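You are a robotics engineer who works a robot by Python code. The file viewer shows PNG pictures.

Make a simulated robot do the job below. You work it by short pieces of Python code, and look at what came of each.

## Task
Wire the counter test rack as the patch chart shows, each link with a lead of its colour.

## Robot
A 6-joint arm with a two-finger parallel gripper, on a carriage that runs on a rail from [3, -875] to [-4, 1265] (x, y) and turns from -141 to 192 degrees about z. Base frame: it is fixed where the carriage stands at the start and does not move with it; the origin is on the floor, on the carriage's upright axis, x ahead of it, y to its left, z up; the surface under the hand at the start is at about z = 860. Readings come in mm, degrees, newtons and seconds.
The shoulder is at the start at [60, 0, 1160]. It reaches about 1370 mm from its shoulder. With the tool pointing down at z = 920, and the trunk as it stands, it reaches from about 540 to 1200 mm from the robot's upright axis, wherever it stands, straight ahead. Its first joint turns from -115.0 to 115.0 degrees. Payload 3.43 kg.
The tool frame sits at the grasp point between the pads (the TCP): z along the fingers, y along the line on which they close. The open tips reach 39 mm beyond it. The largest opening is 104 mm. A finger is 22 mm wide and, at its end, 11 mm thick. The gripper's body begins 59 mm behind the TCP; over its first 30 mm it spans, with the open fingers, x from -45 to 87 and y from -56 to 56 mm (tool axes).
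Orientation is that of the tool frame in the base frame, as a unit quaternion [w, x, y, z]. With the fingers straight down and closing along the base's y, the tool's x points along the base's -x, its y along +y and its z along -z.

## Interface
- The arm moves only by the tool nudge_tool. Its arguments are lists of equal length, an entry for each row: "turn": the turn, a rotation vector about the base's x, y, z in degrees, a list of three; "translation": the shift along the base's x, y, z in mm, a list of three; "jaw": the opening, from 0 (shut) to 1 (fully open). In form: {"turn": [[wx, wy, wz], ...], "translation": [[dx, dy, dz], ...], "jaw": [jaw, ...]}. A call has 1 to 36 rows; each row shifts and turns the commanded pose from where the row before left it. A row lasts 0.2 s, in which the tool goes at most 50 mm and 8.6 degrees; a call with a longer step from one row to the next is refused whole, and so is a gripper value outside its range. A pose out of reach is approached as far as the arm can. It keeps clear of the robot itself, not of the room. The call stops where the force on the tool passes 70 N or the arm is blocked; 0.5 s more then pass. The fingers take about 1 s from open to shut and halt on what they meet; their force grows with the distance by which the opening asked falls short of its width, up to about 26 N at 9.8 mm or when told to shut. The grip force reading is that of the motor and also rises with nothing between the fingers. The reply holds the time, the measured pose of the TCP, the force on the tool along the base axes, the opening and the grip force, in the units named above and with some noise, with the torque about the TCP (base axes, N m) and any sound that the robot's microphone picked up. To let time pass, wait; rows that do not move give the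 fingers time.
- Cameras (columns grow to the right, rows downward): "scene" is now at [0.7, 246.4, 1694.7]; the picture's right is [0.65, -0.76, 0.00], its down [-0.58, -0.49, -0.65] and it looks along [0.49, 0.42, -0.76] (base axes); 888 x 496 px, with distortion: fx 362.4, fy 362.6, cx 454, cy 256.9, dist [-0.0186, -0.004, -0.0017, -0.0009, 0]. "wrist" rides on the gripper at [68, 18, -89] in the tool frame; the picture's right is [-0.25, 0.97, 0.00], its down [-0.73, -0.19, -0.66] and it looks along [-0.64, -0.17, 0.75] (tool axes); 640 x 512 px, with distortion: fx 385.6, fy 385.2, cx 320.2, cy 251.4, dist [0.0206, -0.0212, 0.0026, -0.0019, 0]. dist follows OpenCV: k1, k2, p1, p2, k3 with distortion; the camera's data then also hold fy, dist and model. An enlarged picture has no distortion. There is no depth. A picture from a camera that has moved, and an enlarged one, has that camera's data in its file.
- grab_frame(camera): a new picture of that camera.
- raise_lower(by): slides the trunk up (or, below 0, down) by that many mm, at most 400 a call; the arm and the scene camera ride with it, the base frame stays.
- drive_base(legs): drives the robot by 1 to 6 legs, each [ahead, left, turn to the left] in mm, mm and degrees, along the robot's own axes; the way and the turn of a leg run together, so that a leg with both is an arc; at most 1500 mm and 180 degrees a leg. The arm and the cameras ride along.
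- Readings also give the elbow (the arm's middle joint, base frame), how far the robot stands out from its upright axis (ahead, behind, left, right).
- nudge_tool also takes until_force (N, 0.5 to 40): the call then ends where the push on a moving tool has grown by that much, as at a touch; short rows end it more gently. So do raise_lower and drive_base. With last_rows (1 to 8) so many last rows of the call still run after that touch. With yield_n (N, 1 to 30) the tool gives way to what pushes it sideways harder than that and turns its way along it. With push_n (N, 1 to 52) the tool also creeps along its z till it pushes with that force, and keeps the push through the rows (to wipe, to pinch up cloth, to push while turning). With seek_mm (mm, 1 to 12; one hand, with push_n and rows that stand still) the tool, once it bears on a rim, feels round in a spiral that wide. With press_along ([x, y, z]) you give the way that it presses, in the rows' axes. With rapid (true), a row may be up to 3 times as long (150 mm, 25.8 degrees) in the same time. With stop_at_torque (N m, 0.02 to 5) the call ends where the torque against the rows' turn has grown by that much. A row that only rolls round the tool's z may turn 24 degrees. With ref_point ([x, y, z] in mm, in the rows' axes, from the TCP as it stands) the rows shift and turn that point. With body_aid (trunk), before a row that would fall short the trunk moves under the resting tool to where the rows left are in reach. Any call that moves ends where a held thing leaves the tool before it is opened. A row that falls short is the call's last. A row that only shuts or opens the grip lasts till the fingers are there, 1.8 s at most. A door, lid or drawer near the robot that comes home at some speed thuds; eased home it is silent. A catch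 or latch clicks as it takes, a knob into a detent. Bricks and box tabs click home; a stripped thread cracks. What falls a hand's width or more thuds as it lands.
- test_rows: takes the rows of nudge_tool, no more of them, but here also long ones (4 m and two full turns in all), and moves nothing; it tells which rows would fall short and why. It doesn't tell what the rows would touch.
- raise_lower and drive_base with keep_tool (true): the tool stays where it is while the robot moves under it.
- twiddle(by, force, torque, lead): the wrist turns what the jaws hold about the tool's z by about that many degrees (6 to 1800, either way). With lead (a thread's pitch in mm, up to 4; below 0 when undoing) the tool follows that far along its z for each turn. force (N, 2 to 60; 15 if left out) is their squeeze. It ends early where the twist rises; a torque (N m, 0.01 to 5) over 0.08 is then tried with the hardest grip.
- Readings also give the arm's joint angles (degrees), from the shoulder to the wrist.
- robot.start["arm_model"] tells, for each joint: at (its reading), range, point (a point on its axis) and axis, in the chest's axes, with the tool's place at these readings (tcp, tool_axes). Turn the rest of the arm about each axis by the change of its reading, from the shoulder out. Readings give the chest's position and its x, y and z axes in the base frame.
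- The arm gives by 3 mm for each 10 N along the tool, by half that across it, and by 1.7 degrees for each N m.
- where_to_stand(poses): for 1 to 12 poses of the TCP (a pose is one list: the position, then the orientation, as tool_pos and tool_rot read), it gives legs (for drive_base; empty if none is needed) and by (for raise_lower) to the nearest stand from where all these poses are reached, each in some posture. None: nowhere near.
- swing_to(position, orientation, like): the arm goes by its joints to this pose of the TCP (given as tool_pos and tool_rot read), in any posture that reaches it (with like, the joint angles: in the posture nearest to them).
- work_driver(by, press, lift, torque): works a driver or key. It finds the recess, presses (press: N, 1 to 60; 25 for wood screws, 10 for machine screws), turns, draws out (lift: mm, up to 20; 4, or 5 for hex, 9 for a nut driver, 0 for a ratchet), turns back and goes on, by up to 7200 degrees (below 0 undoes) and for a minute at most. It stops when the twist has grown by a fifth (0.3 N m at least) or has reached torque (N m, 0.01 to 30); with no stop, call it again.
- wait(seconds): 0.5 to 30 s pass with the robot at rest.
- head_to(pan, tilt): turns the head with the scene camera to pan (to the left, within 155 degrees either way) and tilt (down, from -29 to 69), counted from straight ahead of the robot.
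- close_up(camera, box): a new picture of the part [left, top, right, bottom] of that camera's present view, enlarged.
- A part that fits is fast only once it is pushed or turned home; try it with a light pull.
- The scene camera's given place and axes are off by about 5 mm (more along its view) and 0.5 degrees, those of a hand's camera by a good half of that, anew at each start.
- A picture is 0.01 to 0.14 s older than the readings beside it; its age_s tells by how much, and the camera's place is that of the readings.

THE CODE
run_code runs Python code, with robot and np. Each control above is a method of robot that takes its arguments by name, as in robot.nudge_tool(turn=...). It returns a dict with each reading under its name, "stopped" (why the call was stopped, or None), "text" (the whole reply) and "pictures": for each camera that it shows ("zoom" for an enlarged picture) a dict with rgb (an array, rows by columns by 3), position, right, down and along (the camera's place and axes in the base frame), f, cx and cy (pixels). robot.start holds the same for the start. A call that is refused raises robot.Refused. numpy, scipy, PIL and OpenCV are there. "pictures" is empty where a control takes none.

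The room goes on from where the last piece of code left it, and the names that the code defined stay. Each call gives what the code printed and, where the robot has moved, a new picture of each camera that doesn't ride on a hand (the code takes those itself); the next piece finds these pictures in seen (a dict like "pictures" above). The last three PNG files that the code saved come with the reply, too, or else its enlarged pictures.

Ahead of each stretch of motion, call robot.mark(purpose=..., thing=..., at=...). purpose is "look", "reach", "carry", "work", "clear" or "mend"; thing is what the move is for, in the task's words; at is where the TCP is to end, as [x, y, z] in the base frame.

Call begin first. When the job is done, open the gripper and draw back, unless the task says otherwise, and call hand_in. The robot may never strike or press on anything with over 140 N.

Request:
begin()

```text
The code runs in /workdir/runs/start0.
time: 0.0
tool_pos: [803.5, 110.2, 1336.5]
tool_rot: [0.0, 0.0, 1.0, 0.0]
wrist_force: [-0.7, 0.7, -0.3]
moment: [0.01, 0.0, -0.02]
grip_width: 104.0
grip_force: 0.1
joint angles: [-8.5, 25.6, 0.0, 97.3, 0.0, 57.1, 8.5]
elbow: [395.6, 49.4, 1763.7]
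trunk travel left (down, up): [-775.0, 215.0]
robot x, y, heading: [1.2, 2.2, -0.0]
stands out: [865.0, 266.0, 1495.0, 1106.0]
chest position: [-0.6, -0.5, 1157.7]
chest axes: [[1.0, 0.0, 0.0], [0.0, 1.0, 0.0], [0.0, 0.0, 1.0]]
head pan, tilt: [40.4, 49.6]
at 0 s; pictures: scene
```

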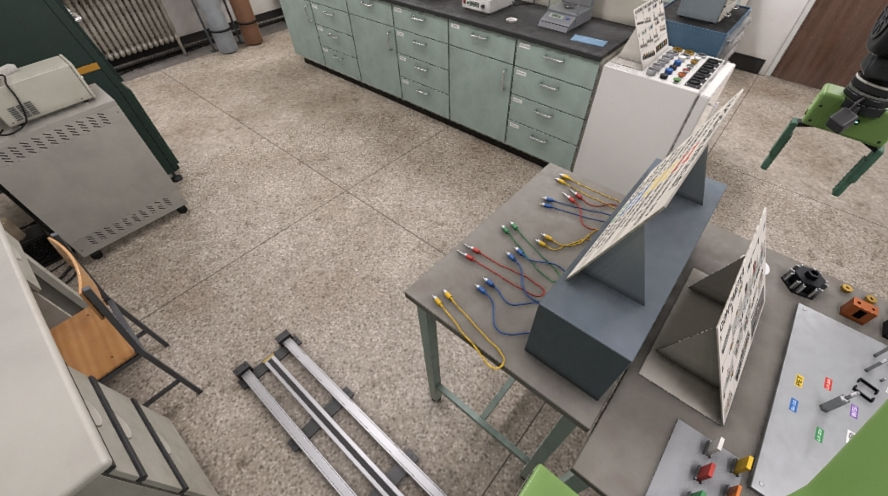

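```python
import json
for k,v in robot.start.items():
    if k!='pictures': print(k, v)
for k,v in robot.start['pictures'].items():
    print(k,{a:b for a,b in v.items() if a!='rgb'})
r=robot.close_up(camera='scene',box=[400,80,760,400])
print(r['text'])
r=robot.grab_frame(camera='wrist')
print(r['text'])
from PIL import Image
Image.fromarray(r['pictures']['wrist']['rgb']).save('w.png')
r=robot.close_up(camera='scene',box=[400,80,760,400])
Image.fromarray(r['pictures']['zoom']['rgb']).save('z.png')
```

```text
stopped None
text time: 0.0
tool_pos: [803.5, 110.2, 1336.5]
tool_rot: [0.0, 0.0, 1.0, 0.0]
wrist_force: [-0.7, 0.7, -0.3]
moment: [0.01, 0.0, -0.02]
grip_width: 104.0
grip_force: 0.1
joint angles: [-8.5, 25.6, 0.0, 97.3, 0.0, 57.1, 8.5]
elbow: [395.6, 49.4, 1763.7]
trunk travel left (down, up): [-775.0, 215.0]
robot x, y, heading: [1.2, 2.2, -0.0]
stands out: [865.0, 266.0, 1495.0, 1106.0]
chest position: [-0.6, -0.5, 1157.7]
chest axes: [[1.0, 0.0, 0.0], [0.0, 1.0, 0.0], [0.0, 0.0, 1.0]]
head pan, tilt: [40.4, 49.6]
time 0.0
tool_pos [803.5, 110.2, 1336.5]
tool_rot [0.0, 0.0, 1.0, 0.0]
wrist_force [-0.7, 0.7, -0.3]
moment [0.01, 0.0, -0.02]
grip_width 104.0
grip_force 0.1
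joint angles [-8.5, 25.6, 0.0, 97.3, 0.0, 57.1, 8.5]
elbow [395.6, 49.4, 1763.7]
trunk travel left (down, up) [-775.0, 215.0]
robot x, y, heading [1.2, 2.2, -0.0]
stands out [865.0, 266.0, 1495.0, 1106.0]
chest position [-0.6, -0.5, 1157.7]
chest axes [[1.0, 0.0, 0.0], [0.0, 1.0, 0.0], [0.0, 0.0, 1.0]]
head pan, tilt [40.4, 49.6]
arm_model {'at': [-8.46, 25.58, 0.0, 97.34, 0.0, 57.08, 8.46], 'range': [[-112.0, 112.0], [-18.0, 155.0], [0.0, 0.0], [2.0, 147.0], [-164.0, 164.0], [-115.0, 115.0], [-172.0, 172.0]], 'point': [[60.0, 0.0, -100.0], [60.0, 0.0, 0.0], [148.4, 13.1, 186.7], [396.1, 50.0, 602.3], [543.2, 71.9, 561.3], [803.0, 110.5, 391.3], [803.0, 110.5, 321.3]], 'axis': [[0.0, 0.0, -1.0], [-0.1471, 0.9891, 0.0], [0.0, 0.0, 0.0], [-0.1471, 0.9891, 0.0], [0.8303, 0.1235, -0.5434], [-0.1471, 0.9891, 0.0], [0.0001, 0.0, -1.0]], 'slides': [False, False, False, False, False, False, False], 'tcp': [803.0, 110.5, 176.9], 'tool_axes': [[-1.0, -0.0001, -0.0001], [-0.0001, 1.0, 0.0], [0.0001, 0.0, -1.0]]}
scene {'position': array([7.0000e-01, 2.4640e+02, 1.6947e+03]), 'right': array([ 0.6484, -0.7613,  0.    ]), 'down': array([-0.5795, -0.4935, -0.6486]), 'along': array([ 0.4938,  0.4205, -0.7611]), 'f': 362.4, 'cx': 454.0, 'cy': 256.9, 'fy': 362.6, 'dist': array([-0.0186, -0.004 , -0.0017, -0.0009,  0.    ]), 'model': 'radial', 'age_s': 0.106}
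wrist {'position': array([ 735. ,  128.9, 1425.8]), 'right': array([ 2.534e-01,  9.673e-01, -7.000e-04]), 'down': array([ 0.7295, -0.1907,  0.6568]), 'along': array([ 0.6353, -0.167 , -0.7541]), 'f': 385.6, 'cx': 320.2, 'cy': 251.4, 'fy': 385.2, 'dist': array([ 0.0206, -0.0212,  0.0026, -0.0019,  0.    ]), 'model': 'radial', 'age_s': 0.114}
1.52 times; it has an f, cx and cy of its own
taken
at 0 s; pictures: w.png, z.png
```

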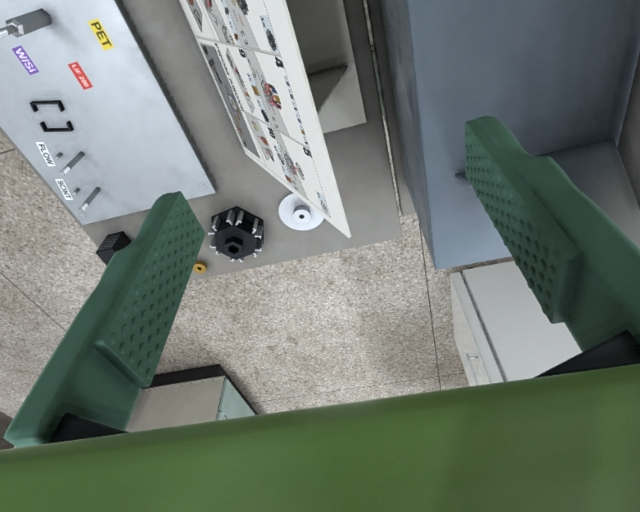

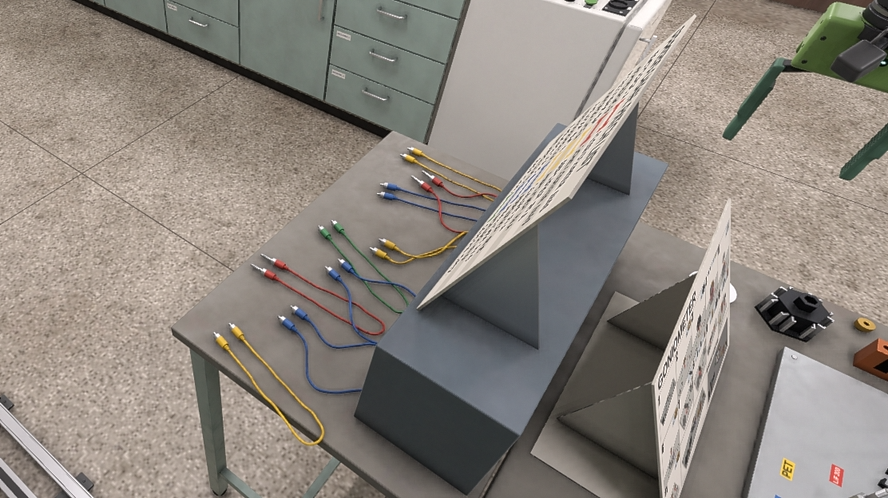

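```python
import cv2
from scipy.spatial.transform import Rotation as Rot
np.set_printoptions(precision=1,suppress=True,linewidth=150)
def ray(p,u,v):
    f=p['f'];fy=p.get('fy',f)
    K=np.array([[f,0,p['cx']],[0,fy,p['cy']],[0,0,1.]])
    d=p.get('dist',None)
    if d is not None:
        xy=cv2.undistortPoints(np.array([[[u,v]]],float),K,np.array(d,float))[0,0]
    else: xy=np.array([(u-p['cx'])/f,(v-p['cy'])/fy])
    r=np.array(p['right'])*xy[0]+np.array(p['down'])*xy[1]+np.array(p['along'])
    return np.array(p['position'],float),r/np.linalg.norm(r)
def onz(p,u,v,z):
    o,r=ray(p,u,v);return o+r*(z-o[2])/r[2]
def onplane(p,u,v,p0,n):
    o,r=ray(p,u,v);return o+r*np.dot(np.array(p0)-o,n)/np.dot(r,n)
def proj(p,X):
    X=np.atleast_2d(np.array(X,float))-np.array(p['position'])
    c=np.stack([X@np.array(p['right']),X@np.array(p['down']),X@np.array(p['along'])],1)
    f=p['f'];fy=p.get('fy',f)
    K=np.array([[f,0,p['cx']],[0,fy,p['cy']],[0,0,1.]])
    d=p.get('dist',None)
    d=np.zeros(5) if d is None else np.array(d,float)
    uv,_=cv2.projectPoints(c,np.zeros(3),np.zeros(3),K,d)
    return uv[:,0].squeeze()
def tri(obs):
    A=np.zeros((3,3));b=np.zeros(3)
    rs=[ray(*o) for o in obs]
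    for o,r in rs:
        M=np.eye(3)-np.outer(r,r);A+=M;b+=M@o
    X=np.linalg.solve(A,b)
    return X,[float(np.linalg.norm(np.cross(X-o,r))) for o,r in rs]
def save(p,name,sc=1):
    im=Image.fromarray(p['rgb'])
    if sc!=1: im=im.resize((int(im.width*sc),int(im.height*sc)),Image.LANCZOS)
    im.save(name)
S0=robot.start['pictures']['scene']; Z0=r['pictures']['zoom']
for z in (760,860):
    print(z)
    for n,(u,v) in dict(c1=(173,330),c2=(393,131),rackFL=(355,417),rackBL=(468,494),plug=(220,340),plug2=(415,152)).items():
        print(n,onz(Z0,u,v,z))
print(onz(S0,433,401,0), onz(S0,278,340,0))
```

```text
760
c1 [395.5 779.9 760. ]
c2 [1288.7  792.5  760. ]
rackFL [475.3 390.2 760. ]
rackBL [480.8 171.3 760. ]
plug [439.9 690.2 760. ]
plug2 [1242.9  696.3  760. ]
860
c1 [353.3 722.9 860. ]
c2 [1150.9  734.1  860. ]
rackFL [424.6 374.8 860. ]
rackBL [429.4 179.4 860. ]
plug [392.9 642.7 860. ]
plug2 [1110.   648.1  860. ]
[373.9 690.9   0. ] [  81.5 1508.     0. ]
at 0 s; pictures: none, as the robot has not moved
```

```python
for n,(u,v) in dict(rackTB=(518,437),rackTF=(377,345),rackF=(355,417),chartB=(418,307),chartT=(570,195),gus=(540,347)).items():
    print(n,[onplane(Z0,u,v,[x,0,0],[1,0,0]) for x in (427,480,540)])
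for n,(u,v) in dict(rackTBfar=(667,163),chartTfar=(695,15),rackTFfar=(558,124)).items():
    print(n,[onplane(Z0,u,v,[0,y,0],[0,1,0]) for y in (180,230,280,330)])
print(robot.where_to_stand(poses=[[400,650,880,0,0,1,0],[1110,650,880,0,0,1,0]])['text'])
```

```text
rackTB [array([ 427. ,  180.1, 1062.5]), array([480. , 171.9, 983.9]), array([540. , 162.5, 894.9])]
rackTF [array([ 427. ,  378. , 1066.8]), array([480. , 394.4, 988.7]), array([540. , 412.9, 900.3])]
rackF [array([427. , 375.6, 855.2]), array([480. , 391.6, 750.8]), array([540. , 409.8, 632.7])]
chartB [array([ 427. ,  345.9, 1179.2]), array([ 480. ,  358.3, 1115.1]), array([ 540. ,  372.3, 1042.6])]
chartT [array([ 427. ,  266.4, 1397.3]), array([ 480. ,  268.8, 1360.4]), array([ 540. ,  271.6, 1318.5])]
gus [array([ 427. ,  218.6, 1221.4]), array([ 480. ,  215.1, 1162.6]), array([ 540. ,  211.2, 1096. ])]
rackTBfar [array([1215.8,  180. , 1001.6]), array([ 300.8,  230. , 1523.5]), array([-614.2,  280. , 2045.4]), array([-1529.2,   330. ,  2567.3])]
chartTfar [array([-2574.6,   180. ,  2603.3]), array([-635.4,  230. , 1919.1]), array([1303.9,  280. , 1234.9]), array([3243.1,  330. ,  550.8])]
rackTFfar [array([-540.5,  180. , 2005.5]), array([-133. ,  230. , 1771.5]), array([ 274.6,  280. , 1537.5]), array([ 682.1,  330. , 1303.4])]
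legs: None
by: None
at 0 s; pictures: scene
```

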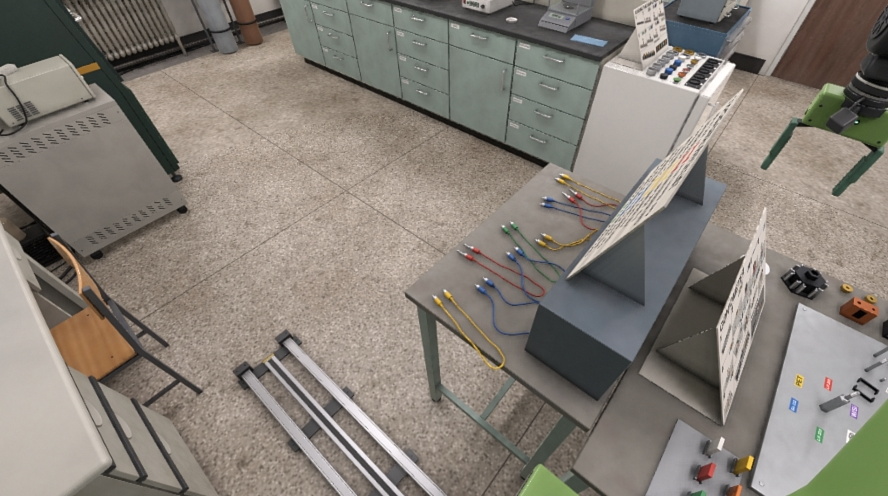

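```python
robot.mark(purpose='look',thing='patch chart and counter test rack',at=[314,353,1466])
r=robot.nudge_tool(turn=[[0,0,0]]*4,translation=[[0,0,25],[0,0,40],[0,0,40],[0,0,25]],jaw=[1]*4)
print(r['tool_pos'],r['stopped'])
r=robot.drive_base(legs=[[0,1100,0],[0,0,-75]])
print(r['text'])
r=robot.head_to(pan=20,tilt=38)
print(r['text'])
```

```text
[802.2, 112.5, 1467.7] None
time: 10.5
tool_pos: [323.1, 361.9, 1466.5]
tool_rot: [0.0, 0.603, 0.798, 0.0]
wrist_force: [0.5, -1.2, 0.2]
moment: [-0.01, 0.0, -0.01]
grip_width: 104.0
grip_force: 0.0
joint angles: [-8.5, 21.9, 0.0, 86.6, 0.0, 71.5, 8.5]
elbow: [137.7, 773.4, 1778.8]
trunk travel left (down, up): [-775.0, 215.0]
robot x, y, heading: [-0.4, 1103.8, -74.2]
stands out: [2164.0, 412.0, 390.0, 724.0]
chest position: [-2.5, 1104.1, 1159.8]
chest axes: [[0.2722, -0.9622, 0.0], [0.9622, 0.2722, -0.0001], [0.0001, 0.0, 1.0]]
head pan, tilt: [40.4, 49.6]
time: 11.7
tool_pos: [322.8, 361.7, 1466.4]
tool_rot: [0.0, 0.603, 0.798, 0.0]
wrist_force: [0.3, -0.3, -0.1]
moment: [-0.04, 0.0, -0.04]
grip_width: 104.0
grip_force: 0.1
joint angles: [-8.5, 21.9, 0.0, 86.6, 0.0, 71.5, 8.5]
elbow: [137.7, 773.4, 1778.8]
trunk travel left (down, up): [-775.0, 215.0]
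robot x, y, heading: [-0.4, 1103.8, -74.2]
stands out: [2165.0, 412.0, 403.0, 724.0]
chest position: [-2.5, 1104.0, 1159.8]
chest axes: [[0.272, -0.9623, 0.0], [0.9623, 0.272, 0.0], [0.0, 0.0, 1.0]]
head pan, tilt: [20.0, 38.0]
at 12 s; pictures: scene
```

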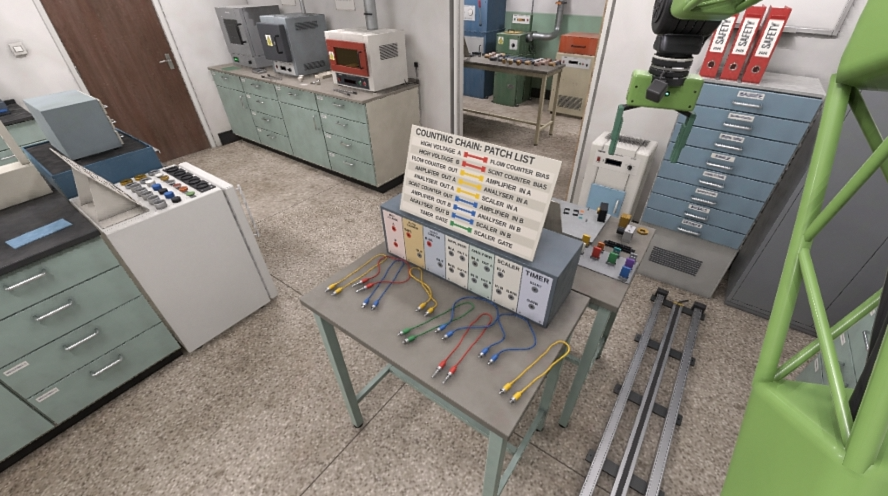

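```python
S1=seen['scene']
print({a:b for a,b in S1.items() if a!='rgb'})
def cu(cam,box,name=None):
    p=robot.close_up(camera=cam,box=box)['pictures']['zoom']
    if name: save(p,name)
    return p
Zc=cu('scene',[380,120,590,260],'a.png')
Zl=cu('scene',[375,205,485,305],'b.png')
Zr=cu('scene',[455,235,565,335],'c.png')
```

```text
{'position': array([ 219.5, 1143. , 1711.8]), 'right': array([-0.8, -0.6,  0. ]), 'down': array([-0.4,  0.5, -0.8]), 'along': array([ 0.5, -0.6, -0.6]), 'f': 362.4, 'cx': 454.0, 'cy': 256.9, 'fy': 362.6, 'dist': array([-0., -0., -0., -0.,  0.]), 'model': 'radial', 'age_s': 0.09}
at 12 s; pictures: a.png, b.png, c.png
```

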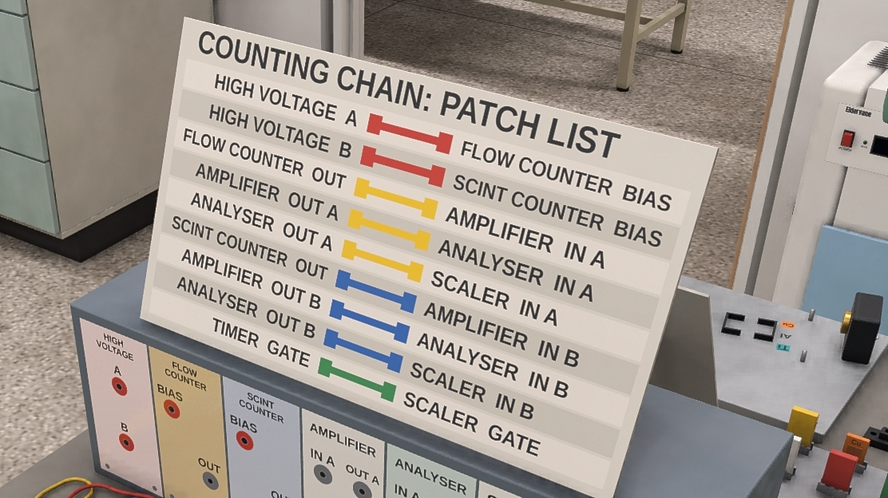

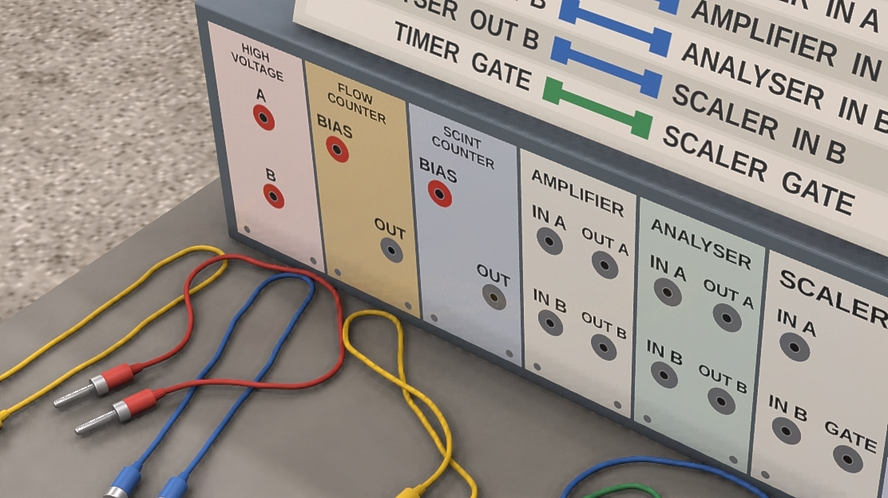

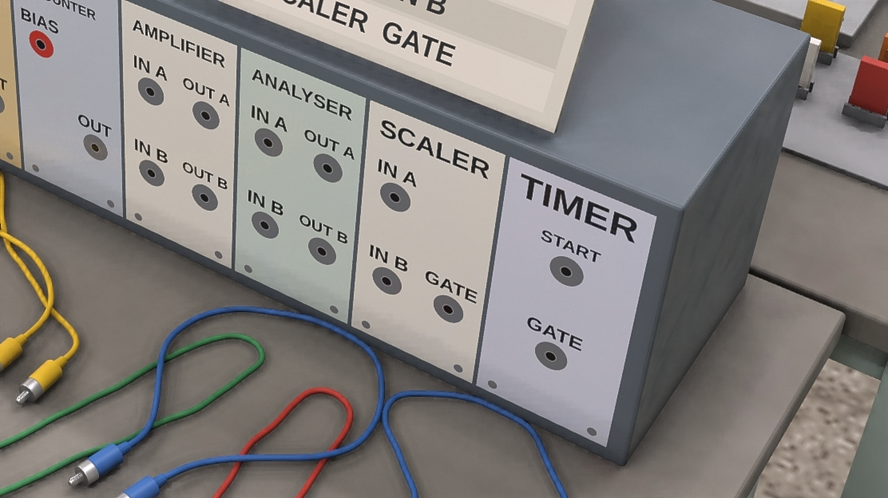

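```python
np.set_printoptions(precision=3,suppress=True,linewidth=150)
Za=cu('scene',[315,245,445,325],'a.png')
Zb=cu('scene',[385,285,515,365],'b.png')
Zd=cu('scene',[425,310,585,410],'c.png')
```

```text
at 12 s; pictures: a.png, b.png, c.png
```

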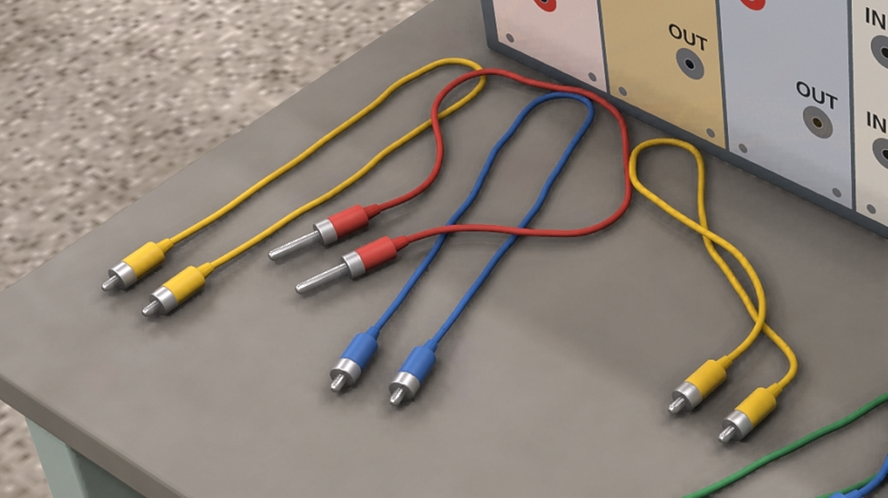

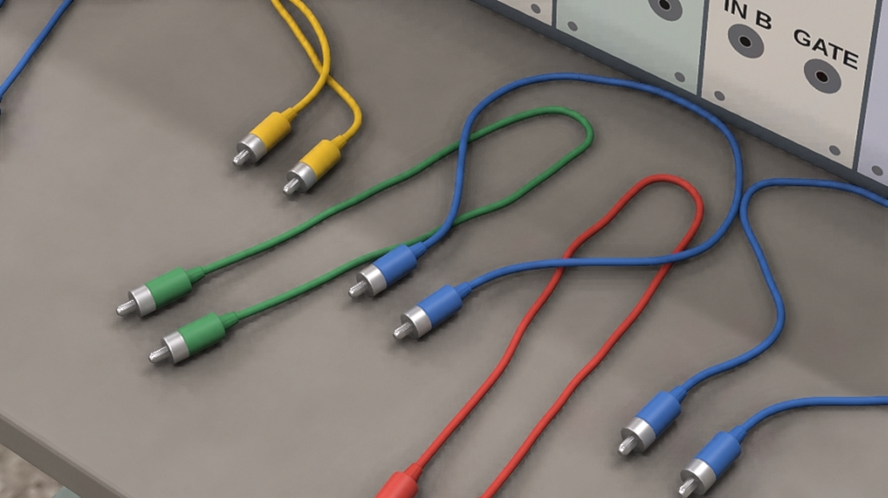

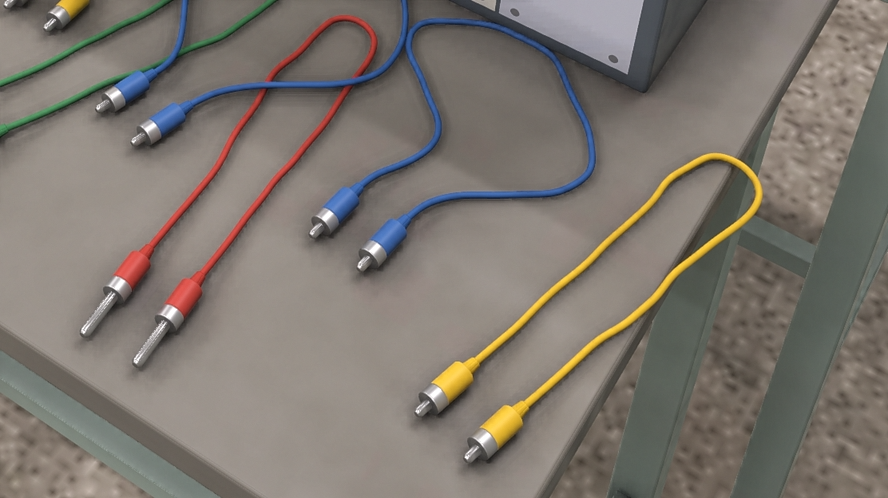

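```python
print(tri([(Z0,173,330),(S1,507,438)]))
print(tri([(Z0,393,131),(S1,299,299)]))
print('rack front bottom',tri([(Z0,355,417),(Zr,624,465)]))
print('rack front top',tri([(Z0,377,345),(Zr,681,208)]))
print('rack back top',tri([(Z0,518,437),(Zr,809,35)]))
print('rack front top far',tri([(Z0,558,124),(Zc,71,303)]))
print('chart top',tri([(Z0,570,195),(Zc,717,148)]),tri([(Z0,695,15),(Zc,185,17)]))
print('chart bot',tri([(Z0,418,307),(Zr,556,131)]))
print('yellow plug',tri([(Z0,222,342),(Zd,504,424)]),tri([(Z0,238,333),(Zd,455,380)]))
print('far yellow plug',tri([(Z0,415,152),(Za,146,258)]),tri([(Z0,409,159),(Za,186,283)]))
save(Z0,'a.png',2)
```

```text
(array([359.12 , 733.902, 840.98 ]), [2.123880992723393, 2.123880992723446])
(array([1157.889,  738.515,  850.851]), [3.357133362792962, 3.357133362793117])
rack front bottom (array([424.105, 375.838, 855.905]), [2.32670454335815, 2.326704543358064])
rack front top (array([ 424.794,  378.153, 1067.008]), [1.736113946484231, 1.7361139464844462])
rack back top (array([ 424.144,  180.559, 1066.595]), [0.09203348330544528, 0.09203348330518653])
rack front top far (array([1092.209,  380.597, 1066.394]), [1.4170517607285606, 1.4170517607284603])
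chart top (array([ 508.802,  270.537, 1337.989]), [1.8883087225164632, 1.888308722516451]) (array([1009.978,  272.614, 1336.808]), [1.7154701536665782, 1.7154701536664956])
chart bot (array([ 507.653,  366.133, 1076.247]), [3.553708181697905, 3.5537081816980205])
yellow plug (array([387.079, 634.661, 865.571]), [2.204554928095797, 2.2045549280958303]) (array([420.629, 626.205, 864.216]), [2.4570998585347166, 2.457099858534756])
far yellow plug (array([1096.083,  643.686,  868.66 ]), [1.4979226423215284, 1.4979226423213723]) (array([1065.464,  642.326,  866.035]), [1.8683909255989455, 1.8683909255990003])
at 12 s; pictures: a.png
```

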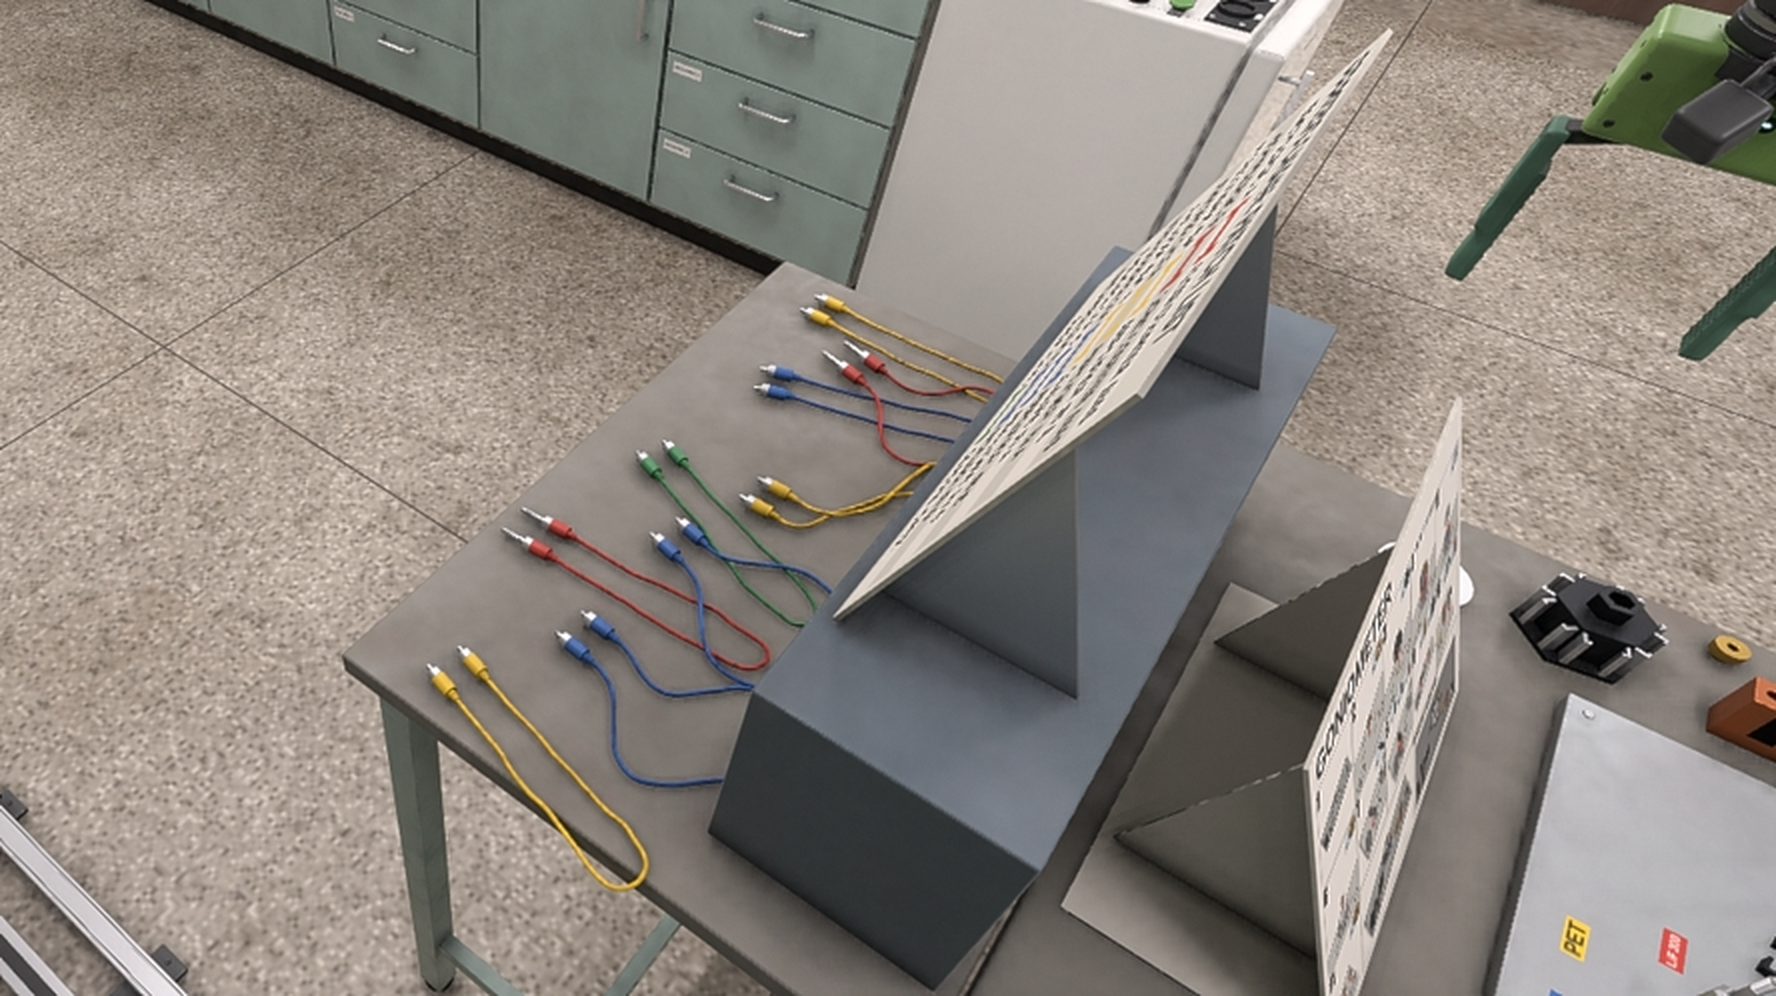

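```python
YF=379.
sock_px={'HVA':(Zl,263,117),'HVB':(Zl,273,195),'FB':(Zl,337,149),'FO':(Zl,391,250),'SB':(Zl,439,193),'SO':(Zl,494,297),
'AIA':(Zl,549,241),'AOA':(Zl,604,264),'AIB':(Zl,550,322),'AOB':(Zl,603,347),
'NIA':(Zr,268,142),'NOA':(Zr,327,168),'NIB':(Zr,264,224),'NOB':(Zr,322,251),
'CIA':(Zr,394,197),'CIB':(Zr,386,280),'CG':(Zr,447,308),'TS':(Zr,566,271),'TG':(Zr,550,356)}
SOCK={k:onplane(*v,[0,YF,0],[0,1,0]) for k,v in sock_px.items()}
for k,v in SOCK.items(): print(k,v.round(1))
ZP=866.
# tip, collar front, body rear
plug_px={'Y1a':(Za,(104,288),(160,249)),'Y1b':(Za,(144,314),(200,273)),
'R1a':(Za,(270,257),(366,214)),'R1b':(Za,(297,291),(394,246)),
'B1a':(Za,(335,389),(369,338)),'B1b':(Za,(394,403),(428,349)),
'Y2a':(Za,(671,411),(719,366)),'Y2b':(Za,(722,440),(770,394)),
'Ga':(Zb,(118,311),(188,278)),'Gb':(Zb,(151,359),(220,324)),
'B2a':(Zb,(351,294),(411,254)),'B2b':(Zb,(394,337),(456,295)),
'B3a':(Zd,(312,236),(353,194)),'B3b':(Zd,(360,269),(400,226)),
'R2a':(Zd,(83,335),(142,256)),'R2b':(Zd,(136,365),(193,283)),
'Y3a':(Zd,(418,414),(466,369)),'Y3b':(Zd,(467,460),(515,412))}
PL={}
for k,(p,a,b) in plug_px.items():
    A=onz(p,*a,ZP);B=onz(p,*b,ZP);d=A-B
    PL[k]=(A,B);print(k,A.round(1),B.round(1),round(np.linalg.norm(d),1),round(np.degrees(np.arctan2(d[1],d[0])),1))
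cab={'Y1':(Za,[(165,245),(230,205),(300,160),(380,100),(420,70),(460,61),(484,75),(470,97),(430,122),(380,158),(320,200),(260,237),(205,270)]),
'R1':(Za,[(372,210),(410,195),(436,170),(436,110),(455,82),(490,71),(540,84),(590,92),(620,115),(628,170),(622,215),(580,234),(520,231),(450,229),(400,243)]),
'B1':(Za,[(372,333),(410,285),(440,240),(475,190),(500,140),(530,105),(565,95),(590,110),(570,155),(540,200),(515,237),(470,290),(432,344)]),
'Y2':(Za,[(724,361),(755,335),(762,295),(740,255),(700,228),(650,198),(632,170),(645,146),(680,143),(700,165),(703,220),(720,262),(760,320),(793,355),(790,378),(775,389)]),
'G':(Zb,[(195,274),(280,240),(340,205),(420,168),(480,132),(550,109),(588,125),(575,155),(510,198),(440,230),(370,258),(300,290),(228,321)]),
'B2':(Zb,[(418,249),(450,220),(460,170),(475,110),(520,82),(570,76),(650,88),(715,120),(738,170),(730,225),(690,254),(600,262),(520,266),(462,291)]),
'R2':(Zd,[(146,250),(200,188),(240,125),(275,70),(310,38),(340,18),(370,32),(365,68),(325,125),(270,185),(235,235),(197,277)]),
'B3':(Zd,[(358,188),(395,167),(432,145),(435,110),(413,60),(420,24),(470,22),(520,35),(560,65),(582,115),(592,160),(570,188),(510,195),(440,198),(405,220)]),
'Y3':(Zd,[(471,364),(550,295),(610,240),(655,198),(680,172),(715,156),(750,172),(758,205),(730,233),(680,268),(650,305),(590,345),(520,408)])}
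CAB={}
for k,(p,l) in cab.items():
    P=np.array([onz(p,*q,860) for q in l]);CAB[k]=P
    print(k,round(np.linalg.norm(np.diff(P,axis=0),axis=1).sum()))
import matplotlib
```

```text
HVA [1039.1  379.   984.8]
HVB [1038.6  379.   914.9]
FB [967.6 379.  985.3]
FO [923.1 379.  914.9]
SB [874.7 379.  986.1]
SO [829.3 379.  915.7]
AIA [781.4 379.  986.4]
AOA [737.1 379.  987.3]
AIB [780.9 379.  916.7]
AOB [736.7 379.  916.4]
NIA [688.2 379.  987.3]
NOA [644.  379.  987.2]
NIB [688.4 379.  917.2]
NOB [643.2 379.  917.1]
CIA [595.6 379.  987.5]
CIB [595.2 379.  917.7]
CG [551.1 379.  918. ]
TS [480.  379.  988.6]
TG [480.1 379.  917.9]
Y1a [1096.   672.2  866. ] [1096.3  633.7  866. ] 38.5 90.4
Y1b [1062.1  672.7  866. ] [1063.   633.7  866. ] 39.1 91.2
R1a [1041.7  602.4  866. ] [1025.   546.2  866. ] 58.6 73.4
R1b [1008.9  612.4  866. ] [992.5 555.9 866. ] 58.8 73.8
B1a [937.3 651.3 866. ] [950.5 614.8 866. ] 38.8 109.9
B1b [905.2 640.5 866. ] [919.1 602.4 866. ] 40.6 110.1
Y2a [785.8 561.4 866. ] [786.3 522.2 866. ] 39.3 90.8
Y2b [751.9 561.7 866. ] [752.1 522.4 866. ] 39.3 90.3
Ga [768.4 668.3 866. ] [754.8 633.3 866. ] 37.6 68.7
Gb [736.2 680.5 866. ] [723.6 645.8 866. ] 37.0 70.0
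B2a [684.2 594.8 866. ] [675.9 557.7 866. ] 38.1 77.3
B2b [651.5 603.5 866. ] [642.7 565.7 866. ] 38.8 76.8
B3a [528.3 595.8 866. ] [524.8 557.2 866. ] 38.7 84.8
B3b [494.6 598.7 866. ] [491.2 560.6 866. ] 38.3 84.9
R2a [594.1 722.  866. ] [598.7 663.  866. ] 59.2 94.4
R2b [559.9 719.8 866. ] [565.  660.6 866. ] 59.4 95.0
Y3a [423.8 656.9 866. ] [416.2 619.3 866. ] 38.4 78.7
Y3b [390.7 664.6 866. ] [383.4 626.5 866. ] 38.9 79.2
Y1 465
R1 475
B1 458
Y2 457
G 461
B2 468
R2 458
B3 462
Y3 466
Traceback (most recent call last):
  File "code8", line 36, in <module>
    import matplotlib
ModuleNotFoundError: No module named 'matplotlib'
at 12 s; pictures: none, as the robot has not moved
```

```python
Zg=cu('scene',[570,20,750,180],'a.png')
W1=robot.grab_frame(camera='wrist')['pictures']['wrist'];save(W1,'b.png',1.5)
Zp=cu('scene',[490,372,550,412],'c.png')
print({a:b for a,b in W1.items() if a!='rgb'})
```

```text
{'position': array([ 321.1,  432.9, 1557.1]), 'right': array([1.   , 0.021, 0.001]), 'down': array([ 0.015, -0.754,  0.656]), 'along': array([ 0.015, -0.656, -0.754]), 'f': 385.6, 'cx': 320.2, 'cy': 251.4, 'fy': 385.2, 'dist': array([ 0.021, -0.021,  0.003, -0.002,  0.   ]), 'model': 'radial', 'age_s': 0.098}
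at 12 s; pictures: a.png, b.png, c.png
```

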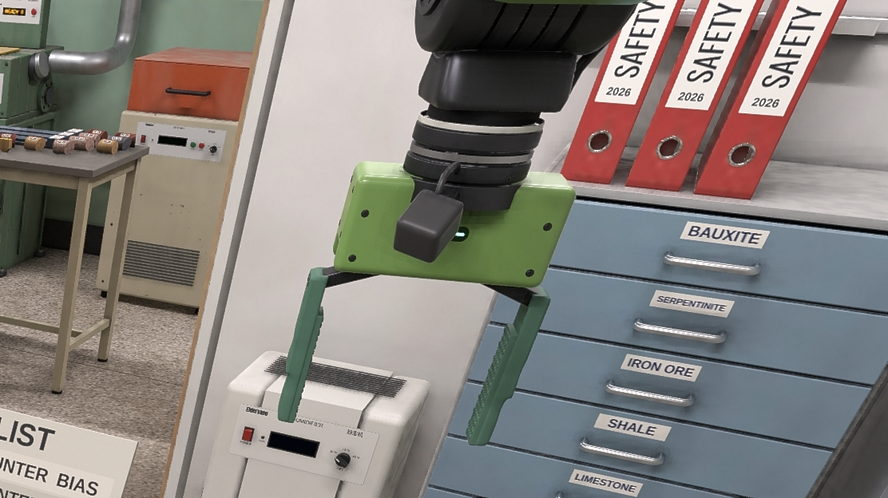

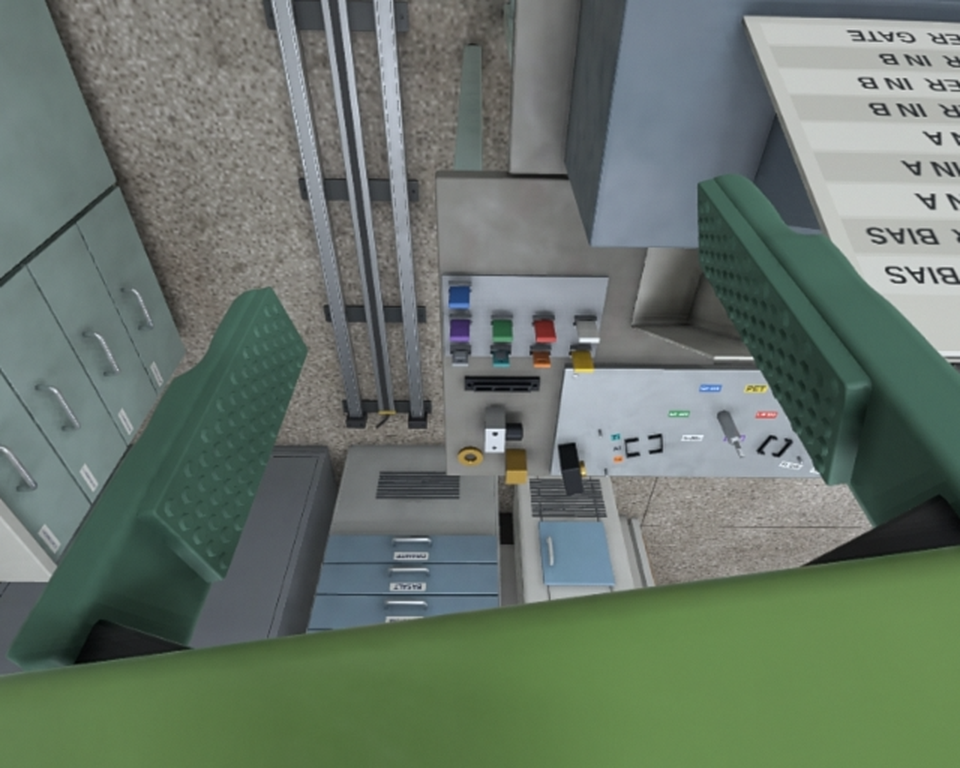

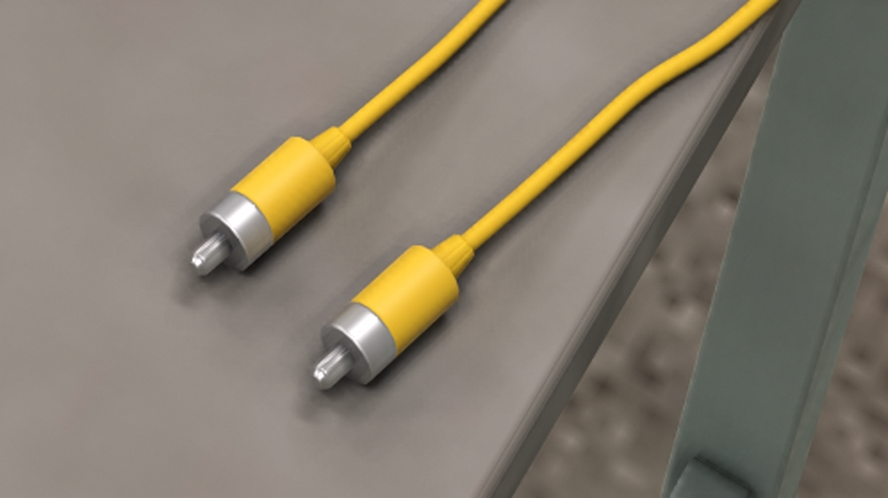

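```python
def q2R(q): return Rot.from_quat([q[1],q[2],q[3],q[0]]).as_matrix()
def R2q(R):
    q=Rot.from_matrix(R).as_quat();return [q[3],q[0],q[1],q[2]]
st=robot.wait.__doc__
Tp=np.array([322.8,361.7,1466.4]);TR=q2R([0,0.603,0.798,0])
def totool(p,u,v,x):
    X=onplane(p,u,v,Tp+TR[:,0]*x,TR[:,0]);return TR.T@(X-Tp)
for n,(u,v,x) in dict(tipL=(287,421,0),tipR=(478,445,0),fbaseL=(312,268,10),fbaseR=(548,291,10),bodyBL=(335,268,25),bodyBR=(541,288,25),bodyTL=(358,165,25),bodyTR=(574,180,25),flL=(413,130,0),flR=(541,135,0),w2L=(420,85,0),w2R=(573,90,0),w3L=(415,20,0),w3R=(630,15,0),camBL=(395,252,80),camBR=(432,262,80),camTL=(398,222,90),camTR=(437,231,90),camback=(462,200,70)).items():
    print(n,totool(Zg,u,v,x).round(1))
# wrist cam in tool frame
Cw=TR.T@(W1['position']-Tp);RW=TR.T@np.stack([W1['right'],W1['down'],W1['along']],1)
print(Cw,RW)
def wtool(p=W1,Tp=Tp,TR=TR):
    q=dict(p);q['position']=TR.T@(p['position']-Tp)
    for k in('right','down','along'): q[k]=TR.T@p[k]
    return q
Wt=wtool()
for n,(u,v,y) in dict(Ltip1=(272,289,-52),Ltip2=(306,345,-52),Lb1=(160,520,-52),Lb2=(222,580,-52),Rtip1=(700,183,52),Rtip2=(699,262,52),Rb1=(843,385,52),Rb2=(828,482,52)).items():
    print(n,onplane(Wt,u/1.5,v/1.5,[0,y,0],[0,1,0]).round(1))
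G0=cu('scene',[570,20,750,180])
save(cu('wrist',[60,160,260,400]),'a.png');save(cu('wrist',[430,100,630,340]),'b.png')
```

```text
tipL [ 0.  52.7 44.6]
tipR [  0.  -64.5  44.5]
fbaseL [ 10.   63.5 -55.8]
fbaseR [ 10.  -66.7 -54.9]
bodyBL [ 25.   51.8 -60.7]
bodyBR [ 25.  -59.1 -59.9]
bodyTL [  25.    54.9 -116.5]
bodyTR [  25.   -54.5 -116.1]
flL [   0.    29.3 -131.8]
flR [   0.   -35.8 -132.9]
w2L [   0.    32.6 -154. ]
w2R [   0.   -43.1 -155. ]
w3L [   0.    44.7 -184.4]
w3R [   0.   -56.2 -189.5]
camBL [ 80.   28.7 -85. ]
camBR [ 80.    9.2 -81.6]
camTL [  90.   33. -102.]
camTR [ 90.   13.2 -99.2]
camback [  70.     3.3 -110.9]
[ 68.958  17.808 -90.7  ] [[-0.253 -0.73  -0.635]
 [ 0.967 -0.192 -0.165]
 [-0.001 -0.656  0.754]]
Ltip1 [  6.3 -52.   32.9]
Ltip2 [-12.4 -52.   33.4]
Lb1 [  5.5 -52.  -34.8]
Lb2 [-13.2 -52.  -35. ]
Rtip1 [ 6.7 52.  34.1]
Rtip2 [-14.8  52.   35.9]
Rb1 [  6.3  52.  -32.5]
Rb2 [-13.5  52.  -33.6]
at 12 s; pictures: a.png, b.png
```

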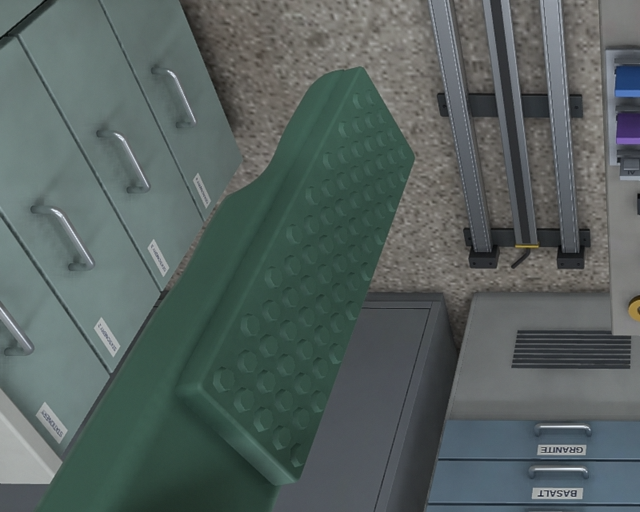

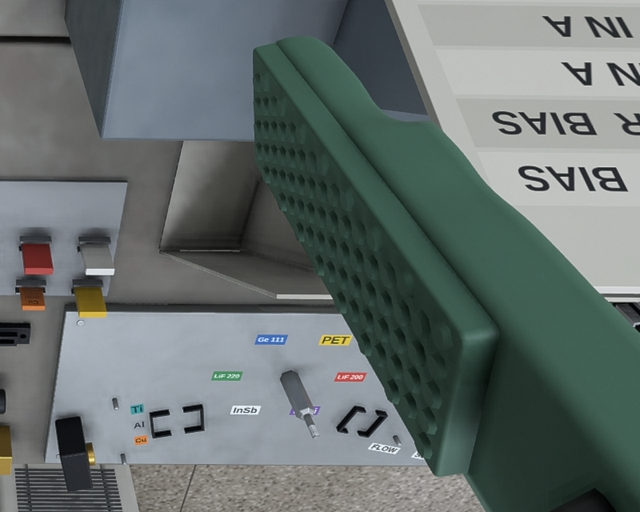

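```python
AM=robot.start['arm_model']
JP=np.array(AM['point']);JA=np.array(AM['axis']);J0=np.array(AM['at']);JR=np.array(AM['range'])
T0=np.array(AM['tcp']);R0=np.array(AM['tool_axes']).T
IDX=[0,1,3,4,5,6]
def fk(q,full=False):
    R=np.eye(3);t=np.zeros(3);pts=[];axs=[]
    for i in IDX:
        pts.append(R@JP[i]+t);axs.append(R@JA[i])
        Ri=Rot.from_rotvec(JA[i]/np.linalg.norm(JA[i])*np.radians(q[i]-J0[i])).as_matrix()
        t=R@(JP[i]-Ri@JP[i])+t;R=R@Ri
    if full: return R@T0+t,R@R0,np.array(pts),np.array(axs)
    return R@T0+t,R@R0
def ik(p,R,q0,it=60):
    q=np.array(q0,float)
    for _ in range(it):
        pp,RR,pts,axs=fk(q,True)
        e=np.r_[p-pp,300*Rot.from_matrix(R@RR.T).as_rotvec()]
        if np.linalg.norm(e)<0.05: break
        J=np.vstack([np.cross(axs,pp-pts).T,300*axs.T])
        dq=np.linalg.solve(J.T@J+25*np.eye(6),J.T@e)
        dq*=min(1,0.3/np.abs(dq).max())
        q[IDX]+=np.degrees(dq)
    return q,np.linalg.norm(e)
def Rz(a): return Rot.from_euler('z',a,degrees=True).as_matrix()
def Rtool(phi,th):
    f,t=np.radians(phi),np.radians(th)
    z=np.array([np.cos(f)*np.sin(t),np.sin(f)*np.sin(t),-np.cos(t)])
    x=np.array([-np.cos(f)*np.cos(t),-np.sin(f)*np.cos(t),-np.sin(t)])
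    return np.stack([x,np.cross(z,x),z],1)
def ikw(p,R,stand,phi=None):
    y,h,cz=stand
    Rc=Rz(h);pc=np.array([0,y,cz])
    pl=Rc.T@(p-pc);Rl=Rc.T@R
    az=np.degrees(np.arctan2(pl[1],pl[0]-60))
    ph=np.degrees(np.arctan2(-Rl[1,0],-Rl[0,0]))
    q0=[-az,45,0,90,0,45,-((ph-az+180)%360-180)]
    return ik(pl,Rl,q0)
print(fk([-8.5,21.9,0,86.6,0,71.5,8.5]))
TH=20
poses=[]
for k,(A,B) in PL.items():
    d=(A-B)/np.linalg.norm(A-B);phi=np.degrees(np.arctan2(d[1],d[0]));R=Rtool(phi,TH)
    poses.append((k,B+12*d-45*R[:,2],R))
for k,v in SOCK.items():
    R=Rtool(-90,TH);poses.append((k,v+[0,18,0]-45*R[:,2],R))
for stand in [(y,h,cz) for y in (600,750,900,1000) for h in(-30,) for cz in (900,1030,1160)]:
    bad=[];Q=[]
    for k,p,R in poses:
        q,e=ikw(p,R,stand);Q.append(q)
        m=min(min(q[i]-JR[i][0],JR[i][1]-q[i]) for i in IDX)
        if e>1 or m<3: bad.append(k)
    Q=np.array(Q)
    print(stand,bad,Q.min(0).round(),Q.max(0).round())
```

```text
(array([803.147, 111.052, 306.558]), array([[-1., -0.,  0.],
       [-0.,  1.,  0.],
       [-0.,  0., -1.]]))
(600, -30, 900) ['B3b', 'Y3a', 'Y3b'] [ -32.    7.    0.   56.  -46.   20. -157.] [-19.  57.   0. 158.  76.  71. 120.]
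(600, -30, 1030) ['B3a', 'B3b', 'Y3a', 'Y3b', 'TS', 'TG'] [ -32.   19.    0.   60.  -92.   20. -227.] [-19.  62.   0. 166. 140.  60. 170.]
(600, -30, 1160) ['B2a', 'B2b', 'B3a', 'B3b', 'R2a', 'R2b', 'Y3a', 'Y3b', 'CIB', 'CG', 'TS', 'TG'] [ -32.   36.    0.   61. -134.   19. -246.] [-19.  69.   0. 167. 155.  54. 216.]
(750, -30, 900) ['Y3a', 'Y3b'] [ -21.   11.    0.   52.  -47.   24. -155.] [ -1.  58.   0. 154.  50.  74. 104.]
(750, -30, 1030) ['B3b', 'Y3a', 'Y3b'] [ -21.   22.    0.   57.  -95.   18. -225.] [ -1.  63.   0. 160. 115.  65. 155.]
(750, -30, 1160) ['B2b', 'B3a', 'B3b', 'R2a', 'R2b', 'Y3a', 'Y3b', 'CIB', 'CG', 'TS', 'TG'] [ -21.   36.    0.   58. -136.   18. -260.] [ -1.  70.   0. 161. 146.  58. 198.]
(900, -30, 900) [] [ -13.   16.    0.   42.  -40.   23. -153.] [ 15.  62.   0. 144.  32.  82.  84.]
(900, -30, 1030) ['Y3a', 'Y3b'] [ -13.   26.    0.   48.  -81.   15. -189.] [ 15.  67.   0. 149.  64.  73. 127.]
(900, -30, 1160) ['B3a', 'B3b', 'R2a', 'R2b', 'Y3a', 'Y3b', 'TG'] [ -13.   37.    0.   48. -129.   15. -245.] [ 15.  73.   0. 149. 117.  66. 176.]
(1000, -30, 900) [] [  -8.   21.    0.   22.  -33.   25. -153.] [ 23.  69.   0. 135.  28.  93.  73.]
(1000, -30, 1030) ['Y3b'] [  -8.   29.    0.   35.  -63.   15. -171.] [ 23.  72.   0. 139.  39.  81. 102.]
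(1000, -30, 1160) ['B3b', 'R2b', 'Y3a', 'Y3b'] [  -8.   40.    0.   36. -114.   13. -208.] [ 23.  78.   0. 140.  75.  74. 155.]
at 12 s; pictures: none, as the robot has not moved
```

```python
for stand in [(y,-74.2,cz) for y in (900,930,960,1000) for cz in (860,900,950)]:
    bad=[];Q=[]
    for k,p,R in poses:
        q,e=ikw(p,R,stand);Q.append(q)
        m=min(min(q[i]-JR[i][0],JR[i][1]-q[i]) for i in IDX)
        if e>1 or m<3: bad.append(k)
    Q=np.array(Q)
    print(stand,bad,Q.min(0).round(),Q.max(0).round())
```

```text
(900, -74.2, 860) [] [ -59.   15.    0.   24.  -34.   29. -145.] [-35.  68.   0. 141.  30.  93.  82.]
(900, -74.2, 900) [] [ -59.   17.    0.   30.  -39.   25. -150.] [-35.  68.   0. 143.  34.  88.  87.]
(900, -74.2, 950) ['Y3b'] [ -59.   20.    0.   34.  -50.   21. -160.] [-35.  68.   0. 145.  43.  84.  98.]
(930, -74.2, 860) [] [ -58.   16.    0.   11.  -32.   29. -145.] [-32.  72.   0. 139.  28.  99.  79.]
(930, -74.2, 900) [] [ -58.   18.    0.   24.  -38.   25. -150.] [-32.  70.   0. 141.  32.  92.  83.]
(930, -74.2, 950) [] [ -58.   21.    0.   30.  -47.   21. -159.] [-32.  70.   0. 143.  39.  86.  94.]
(960, -74.2, 860) ['Y1a', 'HVA'] [ -56.   17.    0.   -6.  -31.   30. -146.] [-29.  80.   0. 136.  27. 111.  76.]
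(960, -74.2, 900) [] [ -56.   19.    0.   13.  -36.   26. -150.] [-29.  74.   0. 138.  29.  99.  79.]
(960, -74.2, 950) [] [ -56.   23.    0.   24.  -45.   21. -157.] [-29.  72.   0. 141.  35.  90.  89.]
(1000, -74.2, 860) ['Y1a', 'HVA', 'HVB'] [ -55.   19.    0.    7.  -29.   30. -147.] [-26.  72.   0. 133.  26.  96.  73.]
(1000, -74.2, 900) ['Y1a', 'HVA'] [ -55.   21.    0.   20.  -33.   26. -150.] [-26.  71.   0. 135.  28.  94.  75.]
(1000, -74.2, 950) ['Y1a'] [ -55.   24.    0.   10.  -41.   22. -156.] [-26.  77.   0. 137.  31.  96.  83.]
at 12 s; pictures: none, as the robot has not moved
```

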